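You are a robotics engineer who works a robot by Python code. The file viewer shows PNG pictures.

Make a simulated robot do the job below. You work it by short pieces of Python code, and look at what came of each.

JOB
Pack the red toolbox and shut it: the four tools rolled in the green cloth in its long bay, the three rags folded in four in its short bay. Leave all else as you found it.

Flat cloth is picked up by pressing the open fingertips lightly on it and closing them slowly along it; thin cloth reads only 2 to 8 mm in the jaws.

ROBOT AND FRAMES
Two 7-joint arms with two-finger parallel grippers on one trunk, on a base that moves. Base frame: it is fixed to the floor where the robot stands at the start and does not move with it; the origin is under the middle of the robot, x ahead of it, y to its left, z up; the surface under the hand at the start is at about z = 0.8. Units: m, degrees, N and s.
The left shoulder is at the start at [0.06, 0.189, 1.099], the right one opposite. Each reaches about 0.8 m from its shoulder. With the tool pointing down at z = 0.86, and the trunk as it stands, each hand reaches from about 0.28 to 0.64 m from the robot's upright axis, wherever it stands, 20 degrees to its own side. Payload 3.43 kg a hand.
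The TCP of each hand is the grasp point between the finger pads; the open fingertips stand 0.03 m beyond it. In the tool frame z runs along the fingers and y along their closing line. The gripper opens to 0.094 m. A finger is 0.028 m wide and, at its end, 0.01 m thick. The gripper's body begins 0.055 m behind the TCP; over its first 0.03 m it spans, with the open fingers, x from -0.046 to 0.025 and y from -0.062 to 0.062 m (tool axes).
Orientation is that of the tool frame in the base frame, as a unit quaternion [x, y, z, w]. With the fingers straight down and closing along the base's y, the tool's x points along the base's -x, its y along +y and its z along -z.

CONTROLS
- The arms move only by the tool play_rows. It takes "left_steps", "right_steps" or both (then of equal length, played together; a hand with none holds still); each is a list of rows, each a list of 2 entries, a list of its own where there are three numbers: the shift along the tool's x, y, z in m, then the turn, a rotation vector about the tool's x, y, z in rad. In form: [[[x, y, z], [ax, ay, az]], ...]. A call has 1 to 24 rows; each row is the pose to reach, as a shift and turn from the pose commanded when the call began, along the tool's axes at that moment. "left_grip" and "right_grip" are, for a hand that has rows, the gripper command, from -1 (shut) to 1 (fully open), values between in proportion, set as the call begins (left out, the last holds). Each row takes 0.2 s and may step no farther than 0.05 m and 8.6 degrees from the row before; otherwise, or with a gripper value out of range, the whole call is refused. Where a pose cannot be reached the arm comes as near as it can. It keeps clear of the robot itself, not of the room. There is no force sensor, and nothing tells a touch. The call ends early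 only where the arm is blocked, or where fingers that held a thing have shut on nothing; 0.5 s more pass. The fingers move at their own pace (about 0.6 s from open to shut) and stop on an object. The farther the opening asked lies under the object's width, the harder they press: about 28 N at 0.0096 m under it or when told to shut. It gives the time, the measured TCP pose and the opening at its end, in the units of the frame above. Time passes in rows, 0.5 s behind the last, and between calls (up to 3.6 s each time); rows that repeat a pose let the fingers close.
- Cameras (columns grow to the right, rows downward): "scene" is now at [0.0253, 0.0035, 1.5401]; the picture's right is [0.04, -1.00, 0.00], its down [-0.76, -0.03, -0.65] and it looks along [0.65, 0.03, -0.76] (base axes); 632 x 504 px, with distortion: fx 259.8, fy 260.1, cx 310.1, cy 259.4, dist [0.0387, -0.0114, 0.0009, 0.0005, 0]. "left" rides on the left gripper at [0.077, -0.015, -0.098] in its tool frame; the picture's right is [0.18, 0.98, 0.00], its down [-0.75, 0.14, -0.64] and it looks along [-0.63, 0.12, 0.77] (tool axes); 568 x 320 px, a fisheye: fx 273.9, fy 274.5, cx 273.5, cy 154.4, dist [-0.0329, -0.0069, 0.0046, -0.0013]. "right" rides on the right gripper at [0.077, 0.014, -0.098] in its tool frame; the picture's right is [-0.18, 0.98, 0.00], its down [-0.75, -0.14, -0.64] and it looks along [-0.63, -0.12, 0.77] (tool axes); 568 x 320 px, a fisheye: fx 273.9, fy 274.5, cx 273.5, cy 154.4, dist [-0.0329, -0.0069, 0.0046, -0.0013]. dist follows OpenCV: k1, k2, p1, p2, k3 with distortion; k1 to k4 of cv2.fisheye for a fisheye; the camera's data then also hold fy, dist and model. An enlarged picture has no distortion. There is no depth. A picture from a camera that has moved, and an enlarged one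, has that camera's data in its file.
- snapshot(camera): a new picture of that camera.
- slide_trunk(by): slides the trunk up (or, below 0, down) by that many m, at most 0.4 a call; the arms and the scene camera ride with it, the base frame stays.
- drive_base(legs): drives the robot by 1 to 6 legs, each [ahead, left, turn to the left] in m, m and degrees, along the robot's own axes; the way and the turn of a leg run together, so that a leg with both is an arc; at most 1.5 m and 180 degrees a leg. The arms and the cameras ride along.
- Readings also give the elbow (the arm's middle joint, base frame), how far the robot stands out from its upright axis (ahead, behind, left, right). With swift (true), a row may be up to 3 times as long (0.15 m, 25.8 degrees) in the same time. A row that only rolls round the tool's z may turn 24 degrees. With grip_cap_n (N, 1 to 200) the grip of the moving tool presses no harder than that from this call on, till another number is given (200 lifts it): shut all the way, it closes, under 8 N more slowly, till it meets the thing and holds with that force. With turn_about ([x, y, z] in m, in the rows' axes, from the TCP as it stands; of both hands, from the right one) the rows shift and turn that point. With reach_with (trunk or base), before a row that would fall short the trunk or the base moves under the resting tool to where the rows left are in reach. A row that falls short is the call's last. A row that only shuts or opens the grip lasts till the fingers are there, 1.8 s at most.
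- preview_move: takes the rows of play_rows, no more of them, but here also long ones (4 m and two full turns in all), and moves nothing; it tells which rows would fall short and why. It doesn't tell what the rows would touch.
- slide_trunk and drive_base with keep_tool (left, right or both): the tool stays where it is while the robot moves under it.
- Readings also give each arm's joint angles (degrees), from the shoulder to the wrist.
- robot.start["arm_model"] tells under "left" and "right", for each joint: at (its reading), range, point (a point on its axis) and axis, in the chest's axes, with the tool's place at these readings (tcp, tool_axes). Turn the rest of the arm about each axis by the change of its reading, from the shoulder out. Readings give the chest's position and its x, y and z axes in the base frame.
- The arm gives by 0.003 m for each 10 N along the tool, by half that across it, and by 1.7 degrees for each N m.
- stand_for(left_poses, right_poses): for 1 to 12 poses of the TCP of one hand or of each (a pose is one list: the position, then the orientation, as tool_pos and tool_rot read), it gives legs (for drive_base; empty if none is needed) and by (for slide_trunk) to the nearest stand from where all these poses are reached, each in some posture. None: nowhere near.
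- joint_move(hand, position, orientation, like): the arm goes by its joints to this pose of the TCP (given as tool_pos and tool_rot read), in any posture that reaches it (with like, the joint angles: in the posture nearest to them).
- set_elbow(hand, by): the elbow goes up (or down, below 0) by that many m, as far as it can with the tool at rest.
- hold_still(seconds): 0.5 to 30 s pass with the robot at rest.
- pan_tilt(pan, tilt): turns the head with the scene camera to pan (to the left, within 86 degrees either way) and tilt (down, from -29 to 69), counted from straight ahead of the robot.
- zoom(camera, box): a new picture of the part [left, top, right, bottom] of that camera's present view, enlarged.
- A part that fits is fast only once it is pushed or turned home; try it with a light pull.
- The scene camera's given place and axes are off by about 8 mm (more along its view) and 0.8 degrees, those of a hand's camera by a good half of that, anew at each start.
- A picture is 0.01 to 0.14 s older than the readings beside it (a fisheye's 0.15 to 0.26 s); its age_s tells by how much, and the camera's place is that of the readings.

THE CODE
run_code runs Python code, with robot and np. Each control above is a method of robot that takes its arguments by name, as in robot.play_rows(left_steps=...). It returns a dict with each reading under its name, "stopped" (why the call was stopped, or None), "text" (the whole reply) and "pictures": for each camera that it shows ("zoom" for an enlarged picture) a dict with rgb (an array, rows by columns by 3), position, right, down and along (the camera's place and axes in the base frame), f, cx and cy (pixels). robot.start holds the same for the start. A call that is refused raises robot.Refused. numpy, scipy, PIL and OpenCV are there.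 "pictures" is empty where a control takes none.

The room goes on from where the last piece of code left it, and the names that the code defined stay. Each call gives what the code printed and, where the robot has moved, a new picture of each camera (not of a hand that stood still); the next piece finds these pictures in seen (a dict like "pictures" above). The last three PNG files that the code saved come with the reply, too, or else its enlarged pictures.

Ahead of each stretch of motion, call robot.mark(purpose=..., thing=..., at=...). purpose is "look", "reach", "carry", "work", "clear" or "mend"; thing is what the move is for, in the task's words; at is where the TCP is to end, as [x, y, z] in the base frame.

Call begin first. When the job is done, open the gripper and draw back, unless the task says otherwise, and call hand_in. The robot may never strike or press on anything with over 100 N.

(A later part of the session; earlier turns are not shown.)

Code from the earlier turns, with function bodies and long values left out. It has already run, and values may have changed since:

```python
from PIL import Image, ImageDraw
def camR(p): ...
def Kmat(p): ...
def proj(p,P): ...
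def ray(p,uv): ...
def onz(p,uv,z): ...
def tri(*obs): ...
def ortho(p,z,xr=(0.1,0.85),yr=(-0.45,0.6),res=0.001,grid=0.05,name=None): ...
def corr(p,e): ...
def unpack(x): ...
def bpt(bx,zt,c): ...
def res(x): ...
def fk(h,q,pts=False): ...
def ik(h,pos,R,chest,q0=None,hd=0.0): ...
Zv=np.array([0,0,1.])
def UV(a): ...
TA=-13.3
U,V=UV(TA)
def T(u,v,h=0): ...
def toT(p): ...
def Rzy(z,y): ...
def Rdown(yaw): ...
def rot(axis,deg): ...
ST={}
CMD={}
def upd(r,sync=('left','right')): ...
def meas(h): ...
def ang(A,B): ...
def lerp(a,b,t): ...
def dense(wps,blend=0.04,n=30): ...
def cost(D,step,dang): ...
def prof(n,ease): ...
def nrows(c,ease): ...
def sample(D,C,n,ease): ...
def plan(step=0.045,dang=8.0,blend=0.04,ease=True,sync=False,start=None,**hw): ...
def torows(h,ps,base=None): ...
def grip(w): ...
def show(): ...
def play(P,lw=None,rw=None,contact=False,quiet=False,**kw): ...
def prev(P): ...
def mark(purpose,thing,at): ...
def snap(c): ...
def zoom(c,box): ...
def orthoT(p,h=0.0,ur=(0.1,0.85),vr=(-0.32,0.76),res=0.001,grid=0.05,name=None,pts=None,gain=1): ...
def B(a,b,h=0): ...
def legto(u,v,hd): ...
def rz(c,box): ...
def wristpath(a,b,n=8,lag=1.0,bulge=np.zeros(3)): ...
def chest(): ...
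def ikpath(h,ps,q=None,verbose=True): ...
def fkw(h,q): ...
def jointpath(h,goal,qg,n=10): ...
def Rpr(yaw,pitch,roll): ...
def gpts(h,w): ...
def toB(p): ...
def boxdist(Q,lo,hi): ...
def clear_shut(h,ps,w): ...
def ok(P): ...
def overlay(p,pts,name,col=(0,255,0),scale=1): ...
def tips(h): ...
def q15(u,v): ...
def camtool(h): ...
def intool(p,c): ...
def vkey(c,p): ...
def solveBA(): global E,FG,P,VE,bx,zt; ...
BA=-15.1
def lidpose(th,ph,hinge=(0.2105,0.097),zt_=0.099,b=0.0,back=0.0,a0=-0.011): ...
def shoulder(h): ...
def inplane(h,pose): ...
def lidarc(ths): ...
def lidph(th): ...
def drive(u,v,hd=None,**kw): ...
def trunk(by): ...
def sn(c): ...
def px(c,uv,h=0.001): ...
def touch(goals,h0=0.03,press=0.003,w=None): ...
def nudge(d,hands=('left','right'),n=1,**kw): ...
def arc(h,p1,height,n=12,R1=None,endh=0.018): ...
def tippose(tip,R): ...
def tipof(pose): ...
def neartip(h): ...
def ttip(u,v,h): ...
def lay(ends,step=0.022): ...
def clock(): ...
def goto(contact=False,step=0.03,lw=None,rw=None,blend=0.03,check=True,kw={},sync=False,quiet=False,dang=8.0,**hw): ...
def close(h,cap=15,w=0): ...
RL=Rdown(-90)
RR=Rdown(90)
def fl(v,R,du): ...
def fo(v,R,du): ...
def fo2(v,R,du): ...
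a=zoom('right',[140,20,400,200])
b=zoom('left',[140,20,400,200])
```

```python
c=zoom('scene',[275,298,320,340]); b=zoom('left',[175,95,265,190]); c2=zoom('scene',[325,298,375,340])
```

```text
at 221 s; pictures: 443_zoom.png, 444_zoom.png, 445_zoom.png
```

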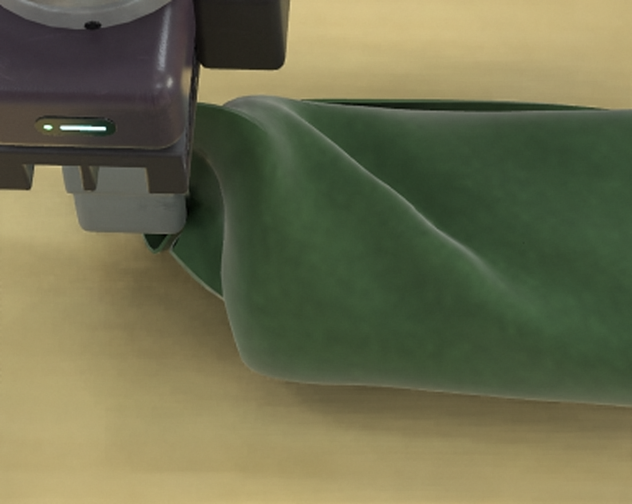

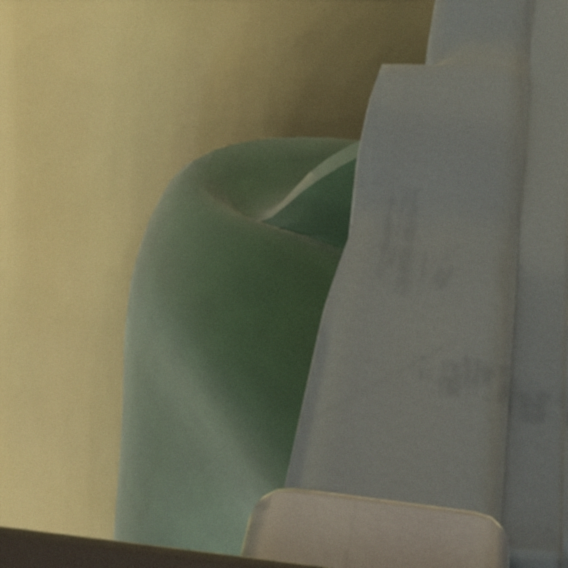

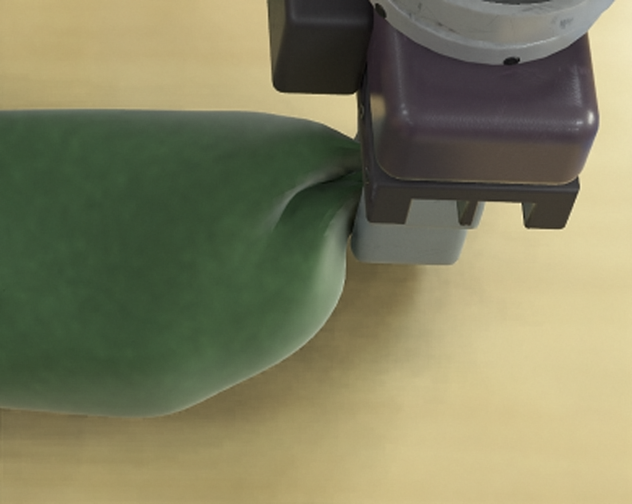

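```python
r=goto(left=[(T(0.375,0.393,0.11),RL),(T(0.39,0.393,0.175),RL)],right=[(T(0.371,0.149,0.11),RR),(T(0.383,0.149,0.175),RR)],step=0.016,sync=True)
a=zoom('right',[140,20,400,200]); b=zoom('left',[140,20,400,200]); c=zoom('scene',[265,250,385,340]); clock()
```

```text
err {'left': ([0.0006, 0.0003, -0.0], np.float64(0.17)), 'right': ([0.0006, 0.0001, -0.0003], np.float64(0.34))}
left T [0.3905 0.3934 0.175 ] w 0.0076 q [-11.4, 27.6, 29.4, 85.3, 0.0, 37.8, -78.4]
right T [0.3836 0.1492 0.1747] w 0.0083 q [-7.3, 26.4, 28.9, 88.8, -0.5, 36.0, -82.4]
t 223.2 base T [-0.0805  0.2842] -13.4 chest z 1.1816 stopped None
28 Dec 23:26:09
at 224 s; pictures: scene, right, left, 448_zoom.png, 449_zoom.png, 450_zoom.png
```

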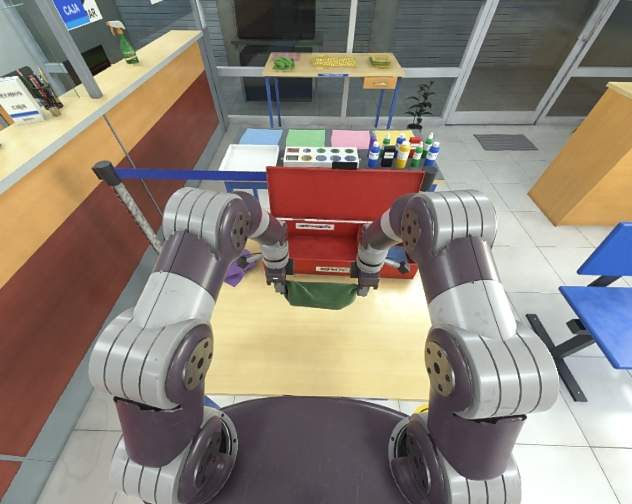

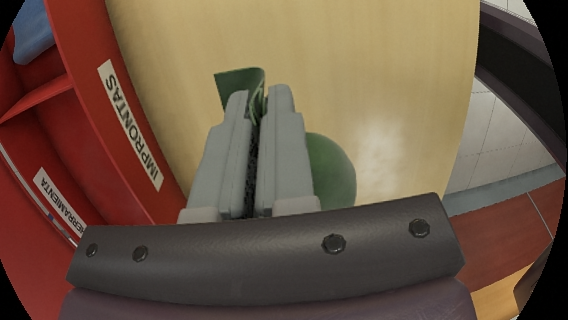

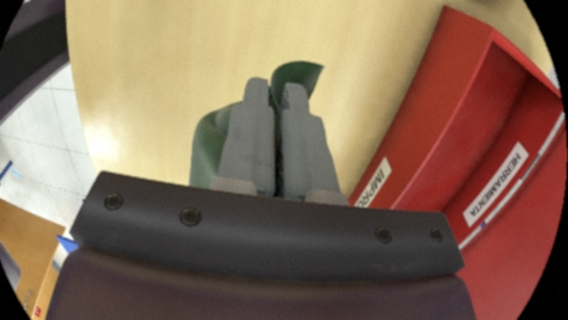

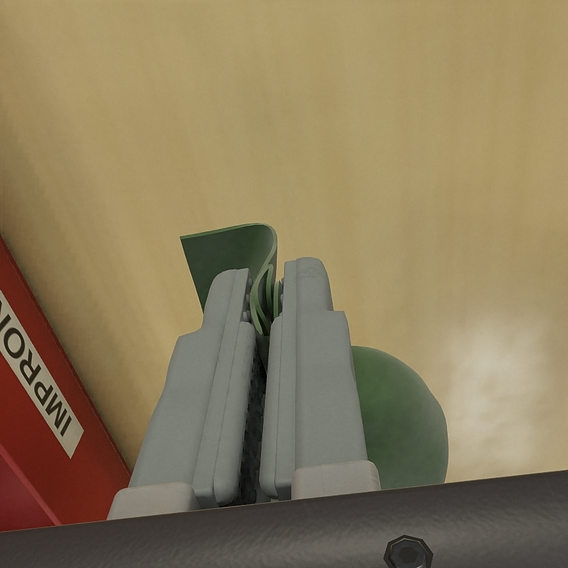

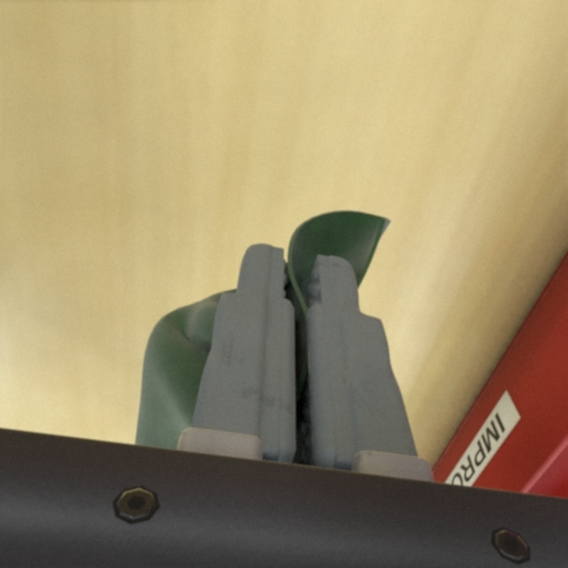

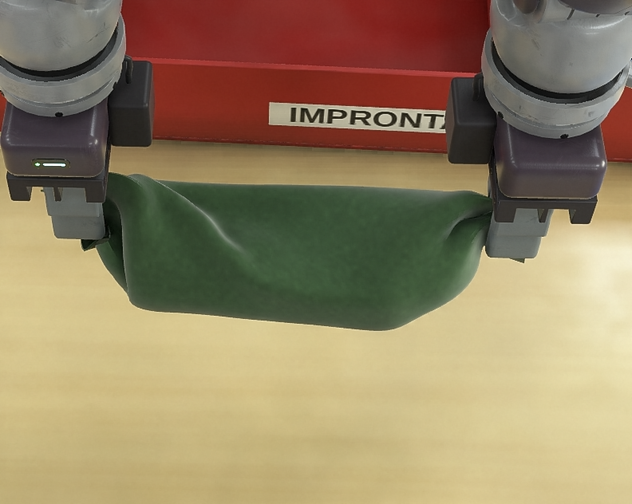

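```python
X,e=tri((a,(447,450)),(c,(385,330))); print(toT(X),e)
r=drive(0.15,0.306,-13.4)
print(toB(meas('left')[0]),toB(meas('right')[0]))
c=zoom('scene',[245,270,405,380])
```

```text
[0.329  0.2234 0.1365] [0.0053, 0.0053]
leg [0.231 0.022 0.   ] stopped None
left T [0.6164 0.4186 0.1743] w 0.0076 q [-11.4, 27.6, 29.4, 85.2, 0.0, 37.8, -78.4]
right T [0.6109 0.1741 0.1738] w 0.0083 q [-7.3, 26.4, 28.9, 88.8, -0.5, 36.0, -82.4]
t 225.8 base T [0.1438 0.3143] -12.9 chest z 1.1814 stopped None
[0.0629 0.2201 0.1743] [ 0.0651 -0.0245  0.1738]
at 226 s; pictures: scene, right, left, 453_zoom.png
```

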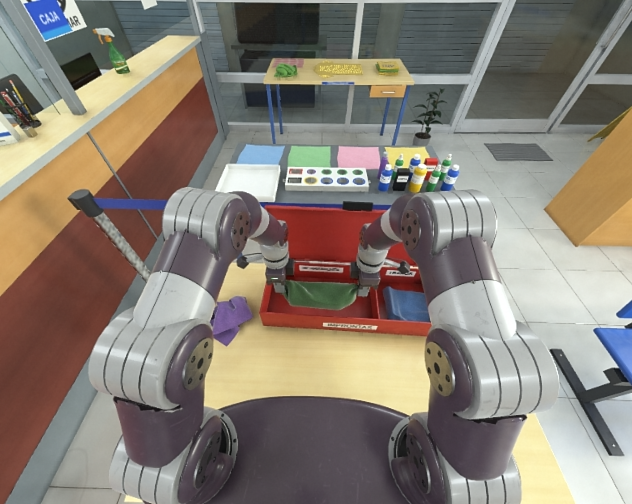

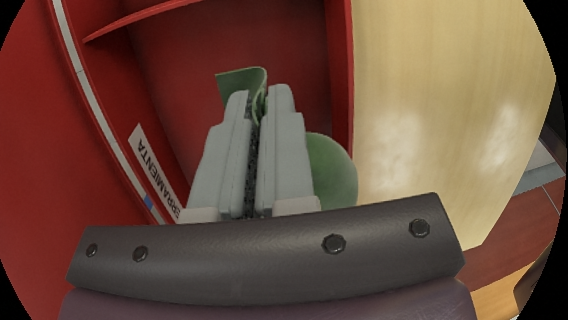

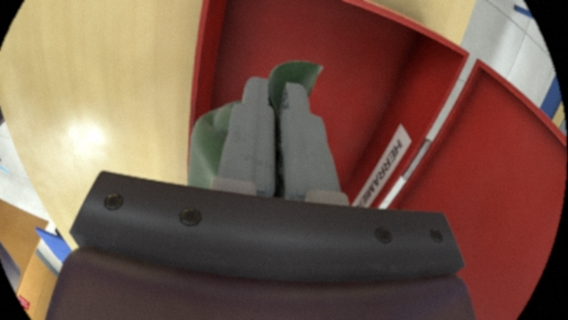

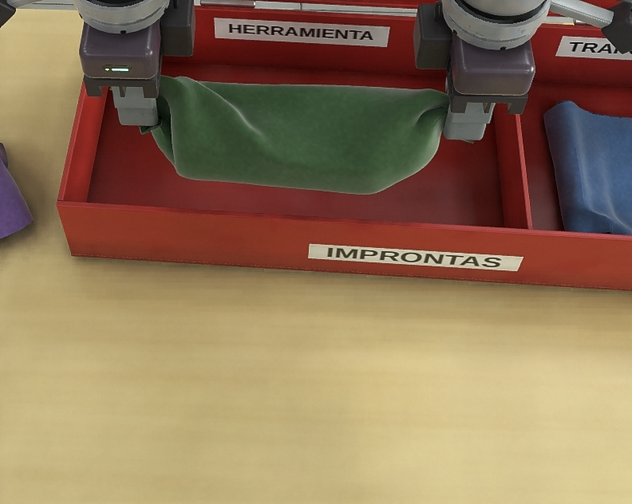

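```python
RLb=Rdown(BA-TA-90); RRb=Rdown(BA-TA+90)
def lb(b,R): return [(B(a_,b,h),R) for a_,h in((0.082,0.15),(0.085,0.078),(0.112,0.05),(0.13,0.041))]
r=goto(left=lb(0.2205,RLb),right=lb(-0.0245,RRb),step=0.016,blend=0.02,sync=True,contact=True)
a=zoom('right',[140,20,400,200]); b=zoom('left',[140,20,400,200]); c=zoom('scene',[255,265,395,350])
```

```text
err {'left': ([-0.0006, 0.001, 0.0018], np.float64(0.45)), 'right': ([-0.0006, -0.0001, 0.0014], np.float64(0.27))}
left T [0.6827 0.4178 0.0428] w 0.0076 q [-9.8, 57.8, 24.9, 60.9, 0.6, 36.4, -82.9]
right T [0.6752 0.1718 0.0424] w 0.0083 q [-5.9, 55.4, 25.8, 65.4, -0.2, 33.0, -82.0]
t 228.8 base T [0.1438 0.3143] -12.9 chest z 1.1818 stopped None
at 229 s; pictures: scene, right, left, 457_zoom.png, 458_zoom.png, 459_zoom.png
```

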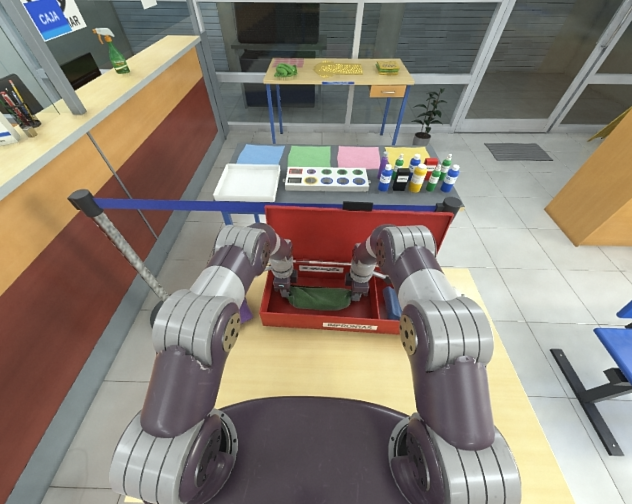

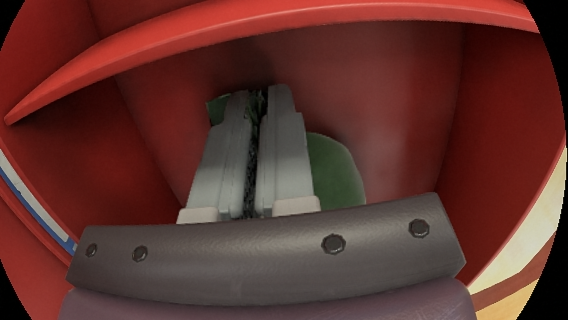

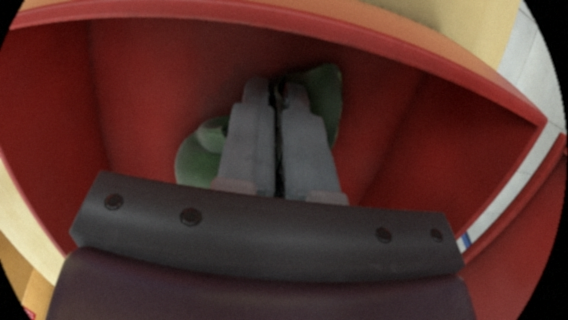

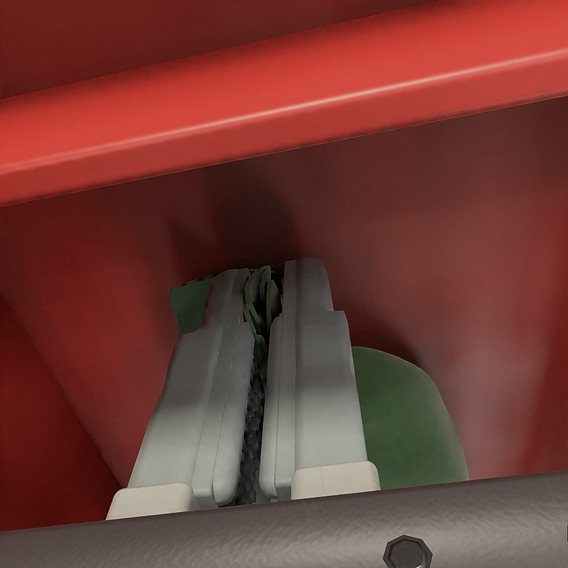

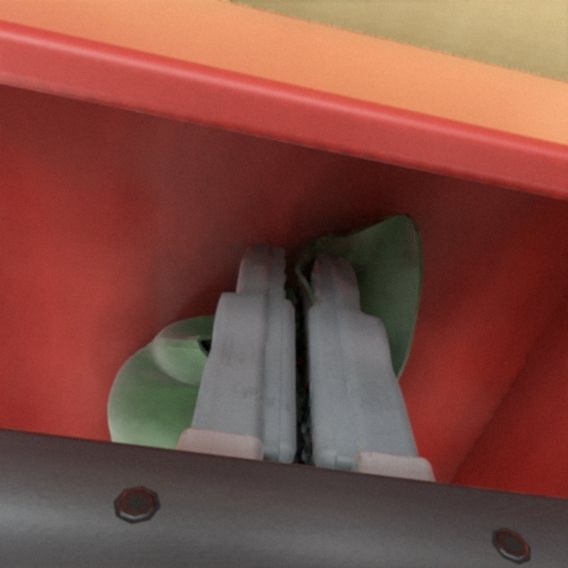

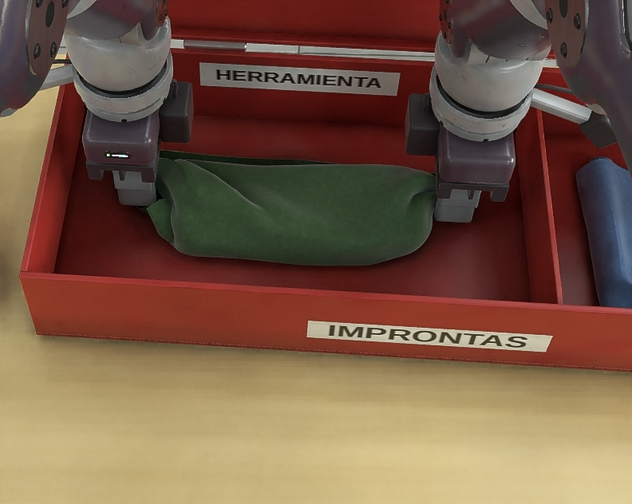

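```python
mark('clear','green cloth roll with the tools',B(0.05,0.26,0.17))
r=nudge(Zv*0.002,lw=0.035,rw=0.035,quiet=True)
r=goto(left=[(B(0.128,0.236,0.055),RLb),(B(0.12,0.24,0.14),RLb),(B(0.09,0.27,0.165),RLb)],right=[(B(0.128,-0.04,0.055),RRb),(B(0.12,-0.044,0.14),RRb),(B(0.09,-0.075,0.165),RRb)],step=0.025,blend=0.012,sync=True)
a=zoom('right',[150,20,370,200]); b=zoom('left',[180,20,400,200]); c=zoom('scene',[260,265,385,340]); clock()
```

```text
err {'left': ([-0.0008, 0.0001, 0.0004], np.float64(0.16)), 'right': ([-0.0011, 0.0007, 0.0005], np.float64(0.22))}
left T [0.6442 0.4675 0.1654] w 0.0345 q [-4.5, 32.6, 27.9, 79.9, -0.1, 39.5, -87.6]
right T [0.633  0.1232 0.1655] w 0.0352 q [0.1, 30.6, 28.0, 84.1, 0.0, 37.0, -88.1]
t 231.7 base T [0.1438 0.3143] -12.9 chest z 1.1817 stopped None
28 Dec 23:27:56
at 232 s; pictures: scene, right, left, 464_zoom.png, 465_zoom.png, 466_zoom.png
```

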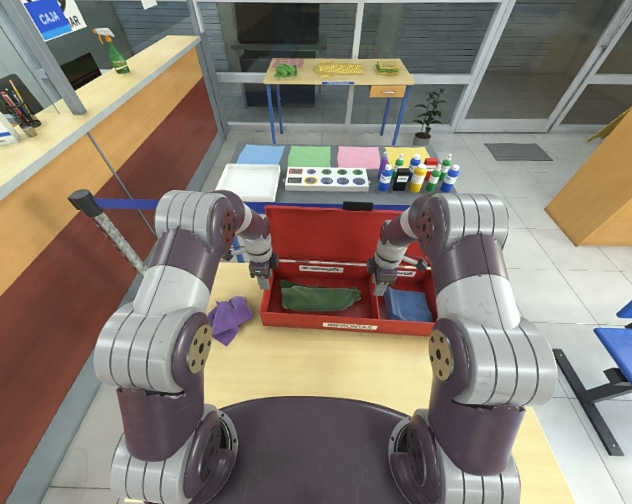

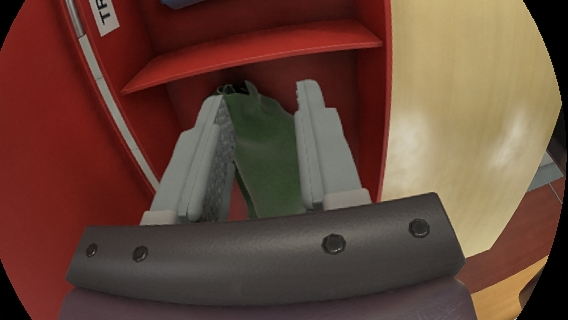

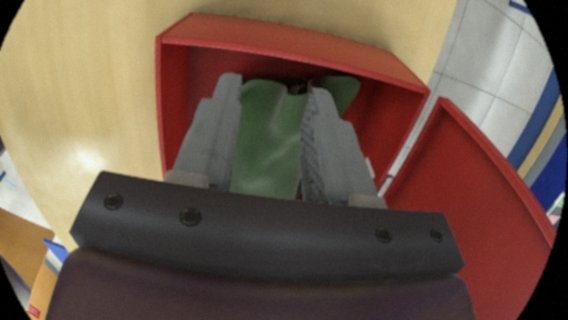

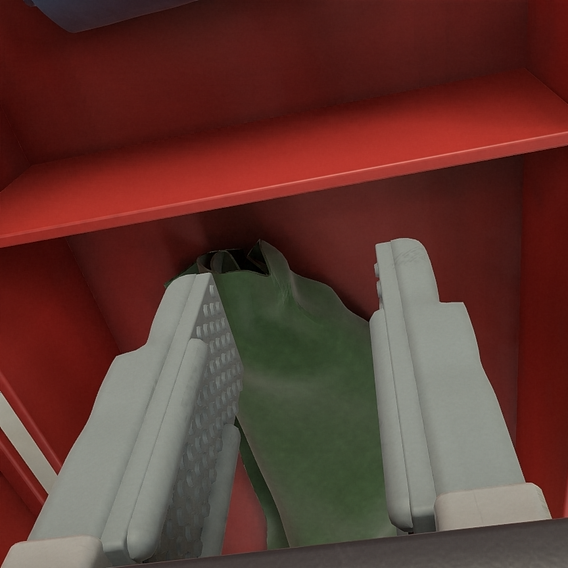

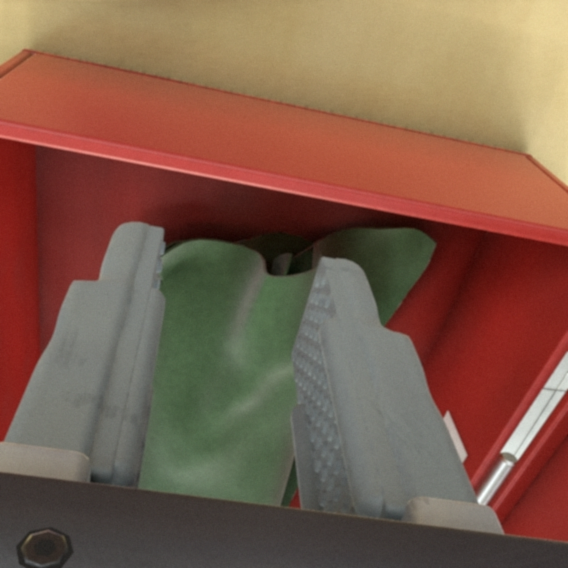

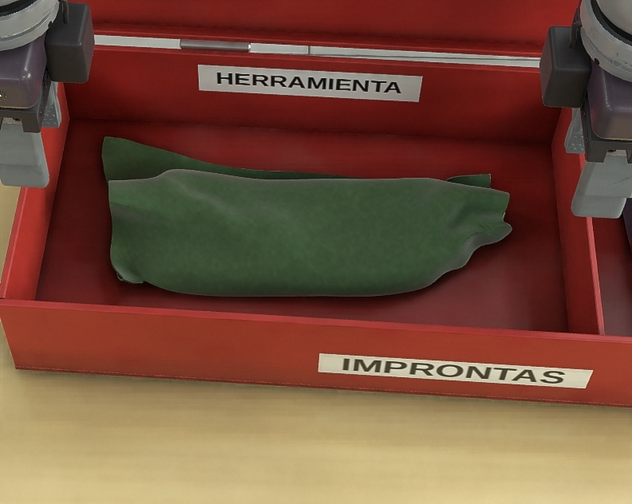

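```python
mark('reach','purple rag',T(0.52,0.6,0.13))
r=goto(left=[(T(0.56,0.55,0.17),RL),(T(0.53,0.575,0.16),Rdown(-60))],right=[(T(0.46,0.14,0.2),RR)],step=0.045,lw=0.06)
c=zoom('scene',[195,285,275,355]); b=zoom('left',[150,0,480,220])
orthoT(c,h=0.015,ur=(0.44,0.72),vr=(0.46,0.74),res=0.0004,grid=0.02,name='o1.png'); Image.fromarray(b['rgb']).save('o2.png'); Image.fromarray(c['rgb']).save('o3.png')
```

```text
err {'left': ([-0.0003, 0.0004, 0.0], np.float64(0.18)), 'right': ([0.0003, 0.0005, 0.0006], np.float64(0.38))}
left T [0.5296 0.5754 0.16  ] w 0.0596 q [12.7, 15.2, 37.8, 102.1, -0.2, 24.9, -72.7]
right T [0.4602 0.1405 0.2006] w 0.0352 q [-4.0, -1.5, 37.8, 120.6, -0.6, 22.9, -85.0]
t 233.7 base T [0.1438 0.3143] -12.9 chest z 1.1816 stopped None
at 234 s; pictures: scene, right, left, o1.png, o2.png, o3.png
```

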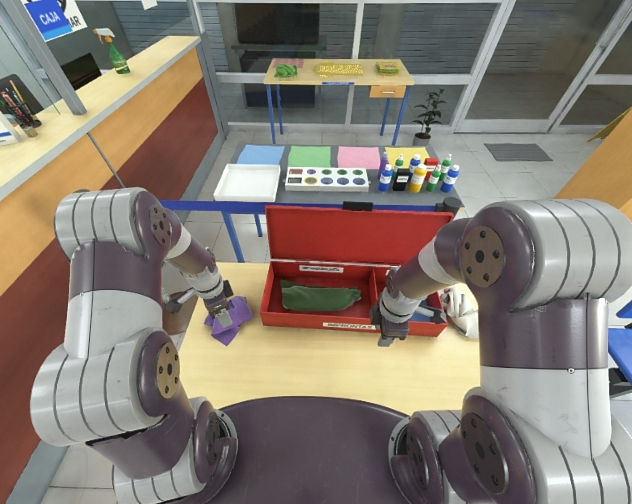

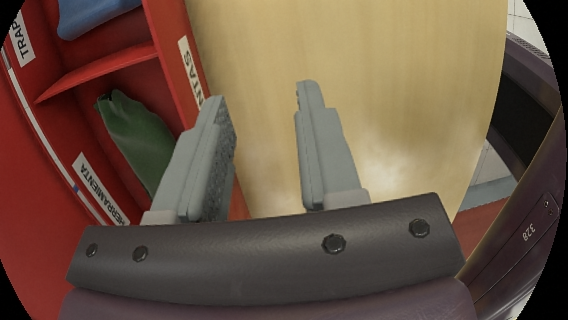

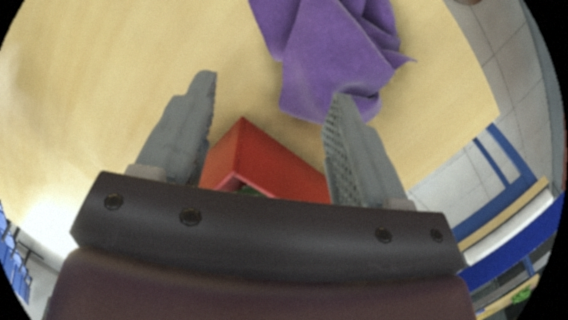

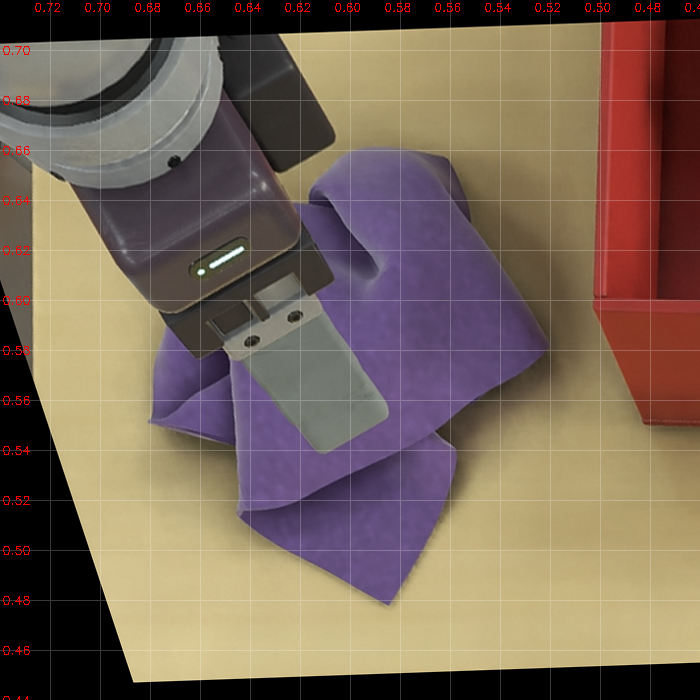

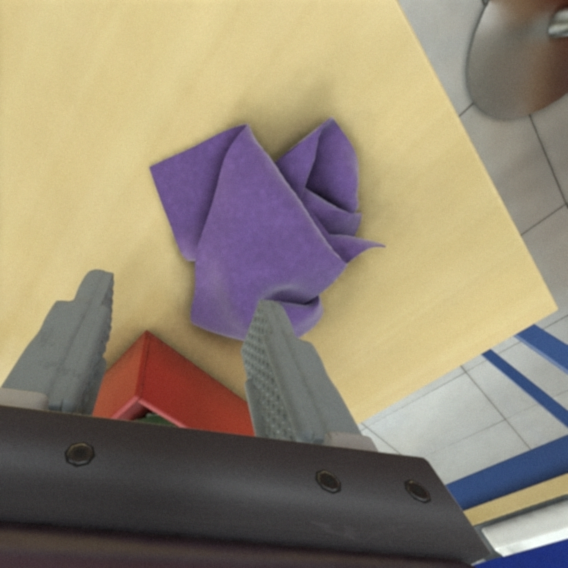

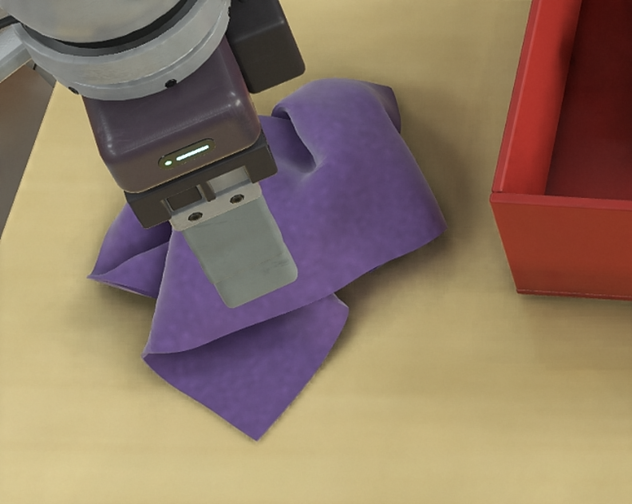

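```python
import time, inspect
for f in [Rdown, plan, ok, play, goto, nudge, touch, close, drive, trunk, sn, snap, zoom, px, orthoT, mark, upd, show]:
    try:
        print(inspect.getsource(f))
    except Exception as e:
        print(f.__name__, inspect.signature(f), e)
show()
```

```text
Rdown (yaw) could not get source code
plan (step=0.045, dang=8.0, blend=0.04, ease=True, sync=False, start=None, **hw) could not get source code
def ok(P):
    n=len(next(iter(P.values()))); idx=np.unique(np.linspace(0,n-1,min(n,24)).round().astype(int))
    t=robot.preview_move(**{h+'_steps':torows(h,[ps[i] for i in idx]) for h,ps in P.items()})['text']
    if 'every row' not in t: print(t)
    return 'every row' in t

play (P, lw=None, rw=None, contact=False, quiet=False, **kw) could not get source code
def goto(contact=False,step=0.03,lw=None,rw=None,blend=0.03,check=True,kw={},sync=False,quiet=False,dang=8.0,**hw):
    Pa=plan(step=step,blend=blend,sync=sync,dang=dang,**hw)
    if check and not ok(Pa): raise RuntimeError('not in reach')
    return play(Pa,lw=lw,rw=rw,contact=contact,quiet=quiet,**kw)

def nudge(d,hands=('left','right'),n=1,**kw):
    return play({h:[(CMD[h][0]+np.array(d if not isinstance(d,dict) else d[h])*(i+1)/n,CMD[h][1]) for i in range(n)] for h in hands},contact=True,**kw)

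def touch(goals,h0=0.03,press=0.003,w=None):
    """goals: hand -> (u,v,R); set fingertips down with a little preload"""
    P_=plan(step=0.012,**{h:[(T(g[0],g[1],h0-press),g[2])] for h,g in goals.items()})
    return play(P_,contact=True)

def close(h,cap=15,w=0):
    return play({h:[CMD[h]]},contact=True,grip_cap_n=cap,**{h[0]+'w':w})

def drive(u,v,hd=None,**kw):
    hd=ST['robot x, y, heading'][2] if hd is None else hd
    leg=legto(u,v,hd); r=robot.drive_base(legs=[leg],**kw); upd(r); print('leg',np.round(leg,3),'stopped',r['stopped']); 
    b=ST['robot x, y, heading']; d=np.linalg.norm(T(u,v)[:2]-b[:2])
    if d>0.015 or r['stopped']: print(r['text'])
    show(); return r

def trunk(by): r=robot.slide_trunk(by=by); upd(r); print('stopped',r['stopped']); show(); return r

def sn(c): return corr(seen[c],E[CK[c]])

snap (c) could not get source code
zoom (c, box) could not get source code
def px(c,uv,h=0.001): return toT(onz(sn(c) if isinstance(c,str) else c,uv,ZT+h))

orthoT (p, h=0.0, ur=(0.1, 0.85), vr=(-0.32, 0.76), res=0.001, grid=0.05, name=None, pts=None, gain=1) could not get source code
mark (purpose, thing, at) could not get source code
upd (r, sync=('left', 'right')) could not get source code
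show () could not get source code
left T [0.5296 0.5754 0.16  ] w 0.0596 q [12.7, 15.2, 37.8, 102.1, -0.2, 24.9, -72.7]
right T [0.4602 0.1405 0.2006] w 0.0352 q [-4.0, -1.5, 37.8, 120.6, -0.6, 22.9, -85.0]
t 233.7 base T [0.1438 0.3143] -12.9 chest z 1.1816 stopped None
at 234 s; pictures: none, as the robot has not moved
```

```python
from PIL import Image
ps=snap('scene')
Image.fromarray(ps['rgb']).resize((1264,1008),Image.LANCZOS).save('s.png')
pl=snap('left')
Image.fromarray(pl['rgb']).resize((1136,640),Image.LANCZOS).save('l.png')
orthoT(pl,0.003,ur=(0.40,0.76),vr=(0.42,0.76),res=0.0004,grid=0.02,name='o1.png')
print(ST.keys())
print(ST)
```

```text
dict_keys(['stopped', 'text', 'clock', 'left_tool_pos', 'left_tool_rot', 'left_width', 'left_joint angles', 'left_elbow', 'right_tool_pos', 'right_tool_rot', 'right_width', 'right_joint angles', 'right_elbow', 'trunk travel left (down, up)', 'robot x, y, heading', 'stands out', 'chest position', 'chest axes', 'head pan, tilt', 'arm_model', "left joints allow a turn about the tool's z of", "right joints allow a turn about the tool's z of", 'stopped in leg 1', 'stopped in row 4 (left hand)'])
{'stopped': None, 'text': "clock: 233.7\nleft_tool_pos: [0.6478, 0.4381, 0.9663]\nleft_tool_rot: [0.596, 0.803, 0.0, -0.001]\nleft_width: 0.0596\nleft_joint angles: [12.7, 15.2, 37.8, 102.1, -0.2, 24.9, -72.7]\nleft_elbow: [0.5019, 0.4391, 1.4031]\nright_tool_pos: [0.4802, 0.0309, 1.0069]\nright_tool_rot: [-0.618, 0.786, -0.001, -0.001]\nright_width: 0.0352\nright_joint angles: [-4.0, -1.5, 37.8, 120.6, -0.6, 22.9, -85.0]\nright_elbow: [0.3429, 0.053, 1.448]\nleft joints allow a turn about the tool's z of: [100.0, -240.0]\nright joints allow a turn about the tool's z of: [250.0, -80.0]\ntrunk travel left (down, up): [-0.754, 0.236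]\nrobot x, y, heading: [0.2123, 0.2728, -12.9]\nstands out: [0.44, 0.26, 0.35, 0.28]\nchest position: [0.2125, 0.2696, 1.1816]\nchest axes: [[0.974, -0.2267, -0.001], [0.2267, 0.974, -0.0003], [0.0011, 0.0, 1.0]]\nhead pan, tilt: [2.2, 49.6]", 'clock': 233.7, 'left_tool_pos': [0.6478, 0.4381, 0.9663], 'left_tool_rot': [0.596, 0.803, 0.0, -0.001], 'left_width': 0.0596, 'left_joint angles': [12.7, 15.2, 37.8, 102.1, -0.2, 24.9, -72.7], 'left_elbow': [0.5019, 0.4391, 1.4031], 'right_tool_pos': [0.4802, 0.0309, 1.0069], 'right_tool_rot': [-0.618, 0.786, -0.001, -0.001], 'right_width': 0.0352, 'right_joint angles': [-4.0, -1.5, 37.8, 120.6, -0.6, 22.9, -85.0], 'right_elbow': [0.3429, 0.053, 1.448], 'trunk travel left (down, up)': [-0.754, 0.236], 'robot x, y, heading': [0.2123, 0.2728, -12.9], 'stands out': [0.44, 0.26, 0.35, 0.28], 'chest position': [0.2125, 0.2696, 1.1816], 'chest axes': [[0.974, -0.2267, -0.001], [0.2267, 0.974, -0.0003], [0.0011, 0.0, 1.0]], 'head pan, tilt': [2.2, 49.6], 'arm_model': {'left': {'at': [-1.9, 0.5, 11.85, 112.58, -0.06, 54.67, 2.17], 'range': [[-129.0, 129.0], [-18.0, 155.0], [-26.0, 95.0], [2.0, 147.0], [-164.0, 164.0], [-115.0, 55.0], [-172.0, 172.0]], 'point': [[0.0592, 0.1887, -0.0995], [0.0591, 0.1886, 0.0005], [0.0604, 0.1886, 0.1592], [0.1281, 0.1863, 0.307], [0.2188, 0.1833, 0.2859], [0.3696, 0.1783, 0.1807], [0.3702, 0.1784, 0.1107]], 'axis': [[-0.0008, -0.0002, 1.0], [0.0332, 0.9995, 0.0002], [0.0332, 0.9995, 0.0002], [0.0332, 0.9995, 0.0002], [-0.8198, 0.0271, 0.572], [0.0337, 0.9994, 0.001], [-0.0076, -0.0007, 1.0]], 'slides': [False, False, False, False, False, False, False], 'tcp': [0.3712, 0.1785, -0.0243], 'tool_axes': [[-1.0, -0.0041, -0.0076], [-0.0041, 1.0, 0.0007], [0.0076, 0.0007, -1.0]]}, 'right': {'at': [-18.58, -4.19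, 12.47, 116.34, 0.22, 55.32, 18.26], 'range': [[-129.0, 129.0], [-18.0, 155.0], [-26.0, 95.0], [2.0, 147.0], [-164.0, 164.0], [-115.0, 55.0], [-172.0, 172.0]], 'point': [[0.0592, -0.189, -0.0996], [0.0591, -0.189, 0.0004], [0.048, -0.1927, 0.1587], [0.1021, -0.1745, 0.3109], [0.1883, -0.1455, 0.2903], [0.3319, -0.0973, 0.186], [0.3319, -0.097, 0.116]], 'axis': [[0.0008, 0.0002, -1.0], [-0.3187, 0.9479, -0.0001], [-0.3187, 0.9479, -0.0001], [-0.3187, 0.9479, -0.0001], [0.7805, 0.2624, -0.5675], [-0.3166, 0.9485, 0.0031], [0.0008, 0.0035, -1.0]], 'slides': [False, False, False, False, False, False, False], 'tcp': [0.332, -0.0966, -0.019], 'tool_axes': [[-1.0, -0.0035, -0.0008], [-0.0035, 1.0, 0.0035], [0.0008, 0.0035, -1.0]]}}, "left joints allow a turn about the tool's z of": [100.0, -240.0], "right joints allow a turn about the tool's z of": [250.0, -80.0], 'stopped in leg 1': "the robot was blocked (the scanner: something stands in the base's way); the commanded pose is now the measured one", 'stopped in row 4 (left hand)': 'the held thing left the tool; the commanded pose is now the measured one'}
at 234 s; pictures: s.png, l.png, o1.png
```

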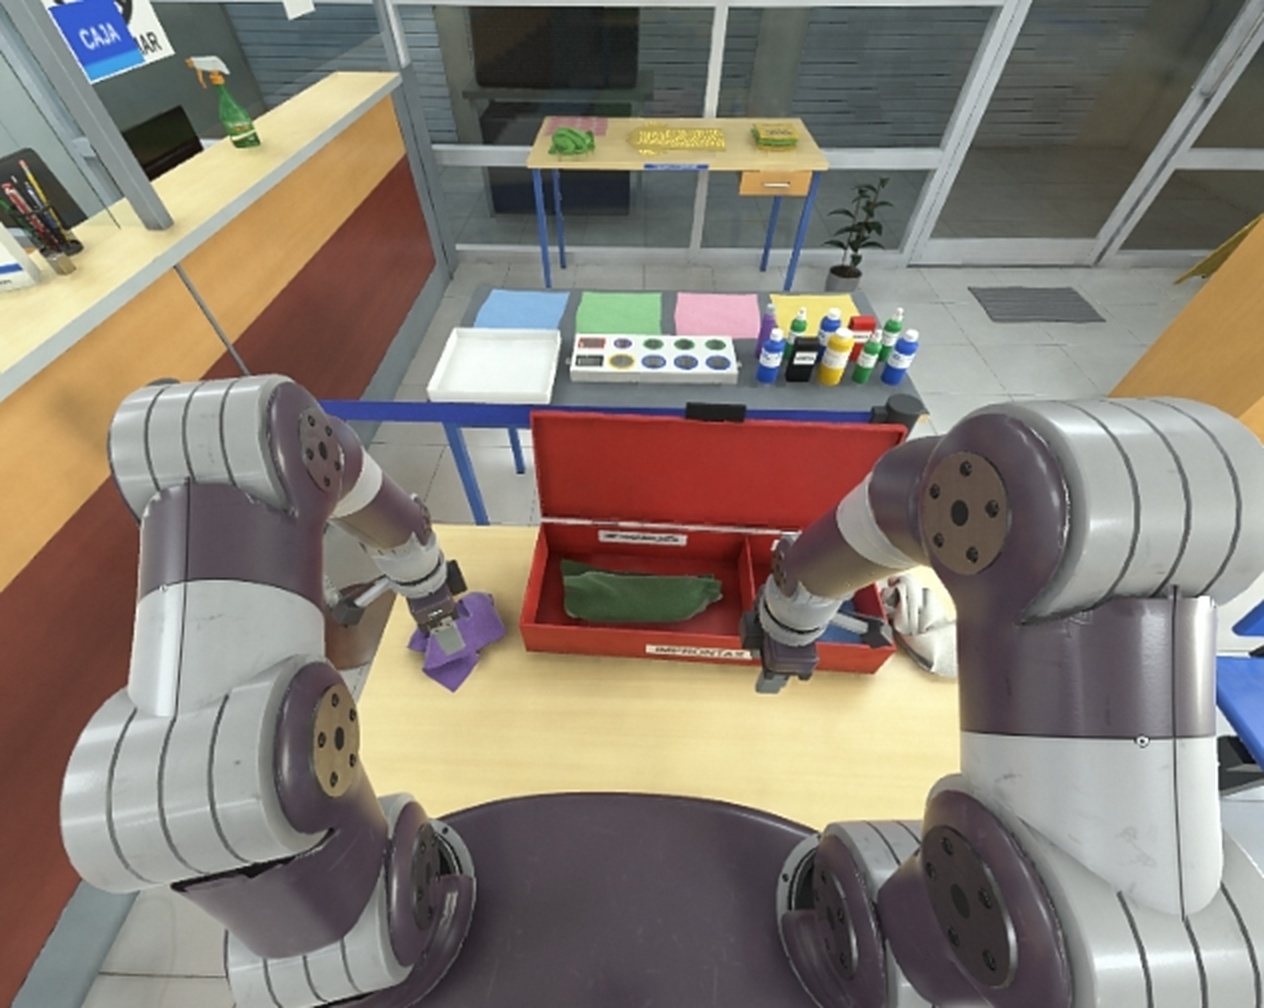

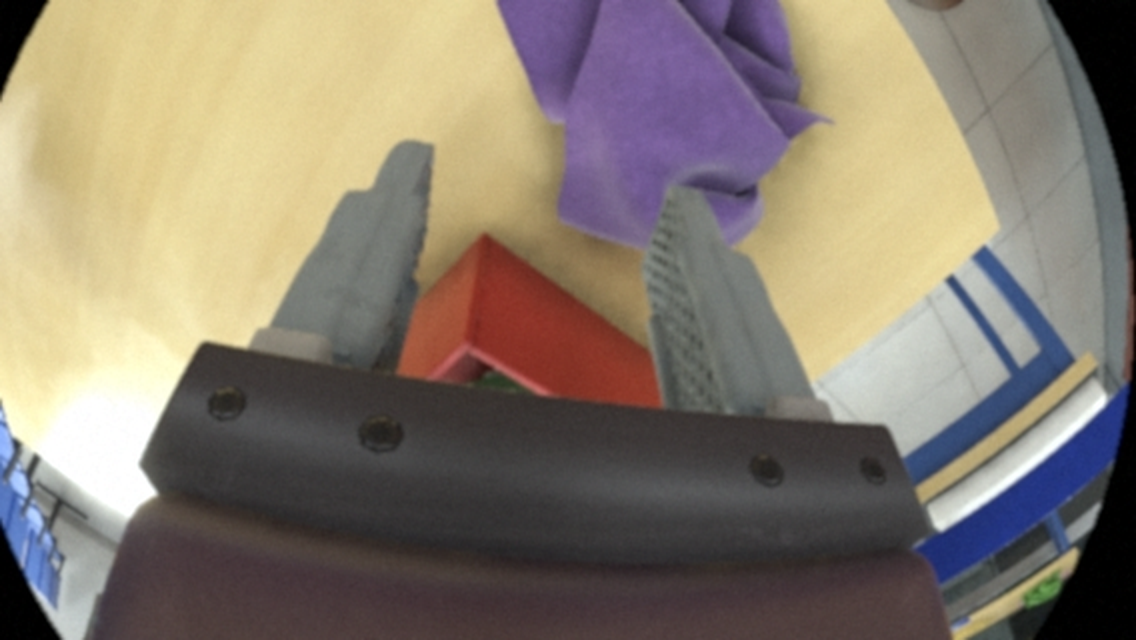

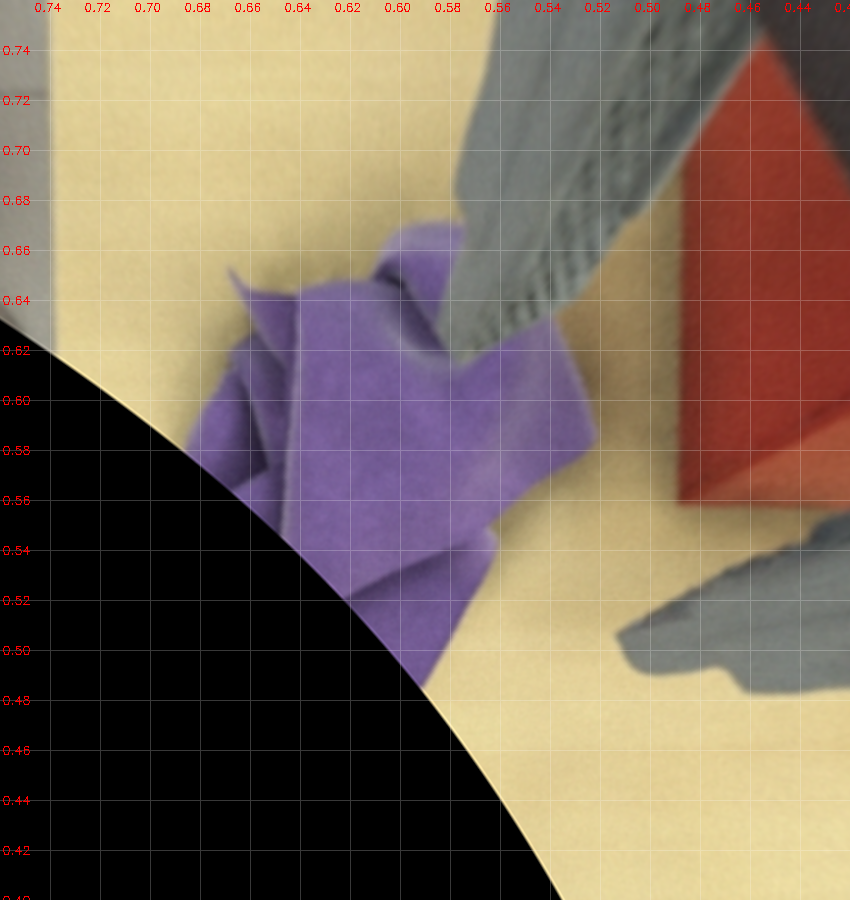

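```python
z1=zoom('scene',[190,280,270,355])
z2=zoom('scene',[420,270,500,350])
Image.fromarray(z1['rgb']).save('z1.png'); Image.fromarray(z2['rgb']).save('z2.png')
orthoT(z1,0.003,ur=(0.44,0.72),vr=(0.46,0.74),res=0.0003,grid=0.02,name='o1.png')
print(z1['rgb'].shape)
```

```text
(504, 632, 3)
at 234 s; pictures: z1.png, z2.png, o1.png
```

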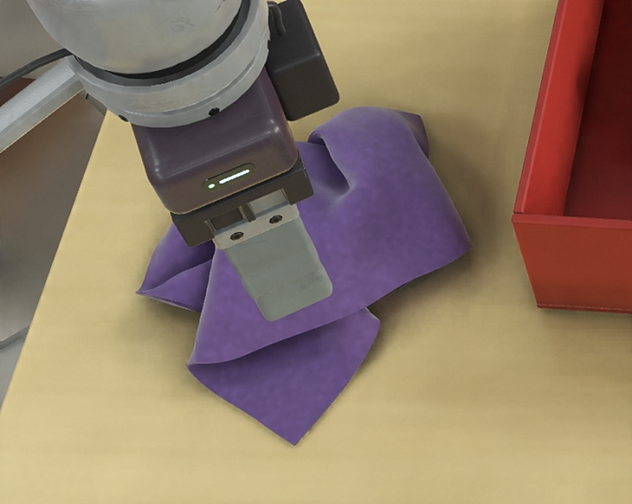

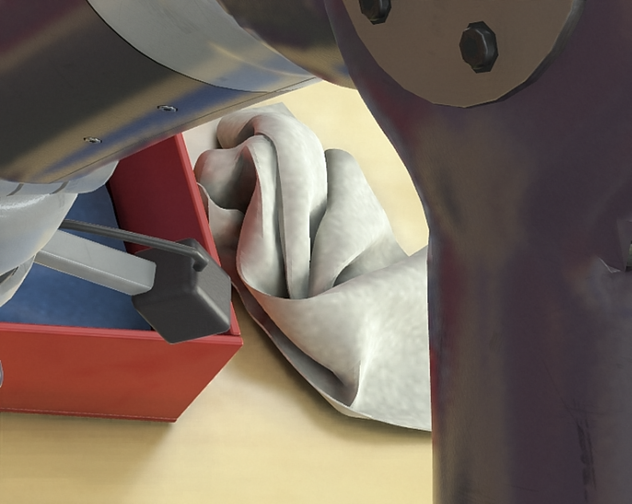

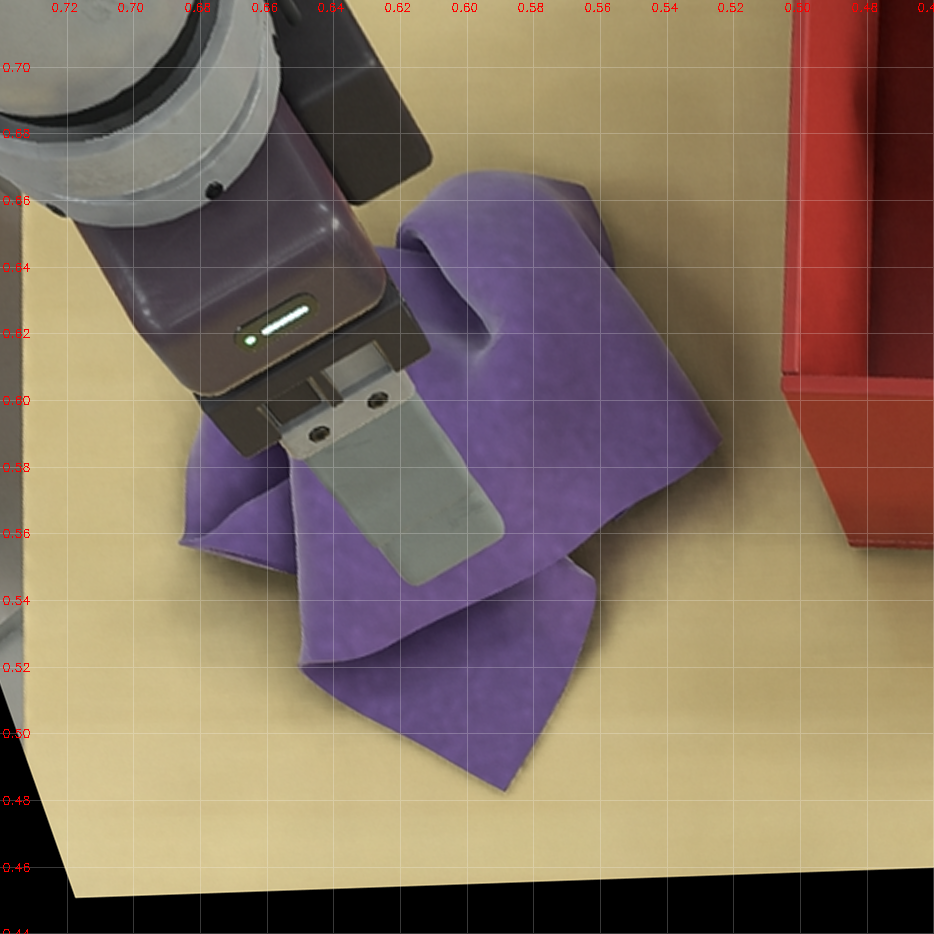

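```python
Rp=Rdown(-28)
mark('reach','purple rag',T(0.500,0.6025,0.028))
goto(left=[(T(0.500,0.6025,0.065),Rp)],lw=0.03,step=0.025)
pl=snap('left')
Image.fromarray(pl['rgb']).resize((1136,640),Image.LANCZOS).save('l.png')
def fingers(h,w,p=None,R=None,hh=0.001):
    p=CMD[h][0] if p is None else p; R=CMD[h][1] if R is None else R
    out=[]
    for s in (1,-1):
        for dx,dy in [(-0.014,0),(0.014,0),(0.014,0.01),(-0.014,0.01)]:
            q=p+R[:,0]*dx+R[:,1]*s*(w/2+dy); t=toT(q); out.append((t[0],t[1]))
    return out
print(type(CMD['left'][1]))
orthoT(pl,0.001,ur=(0.44,0.58),vr=(0.53,0.67),res=0.0002,grid=0.01,name='o1.png')
```

```text
err {'left': ([0.0001, -0.0005, -0.0004], np.float64(0.49))}
left T [0.5002 0.602  0.0646] w 0.0313 q [18.9, 27.1, 45.6, 97.7, 1.5, 9.9, -48.2]
right T [0.4605 0.1406 0.2005] w 0.0352 q [-3.9, -1.4, 37.8, 120.5, -0.5, 23.1, -85.1]
t 235.4 base T [0.1438 0.3143] -12.9 chest z 1.1816 stopped None
<class 'numpy.ndarray'>
at 235 s; pictures: scene, left, l.png, o1.png
```

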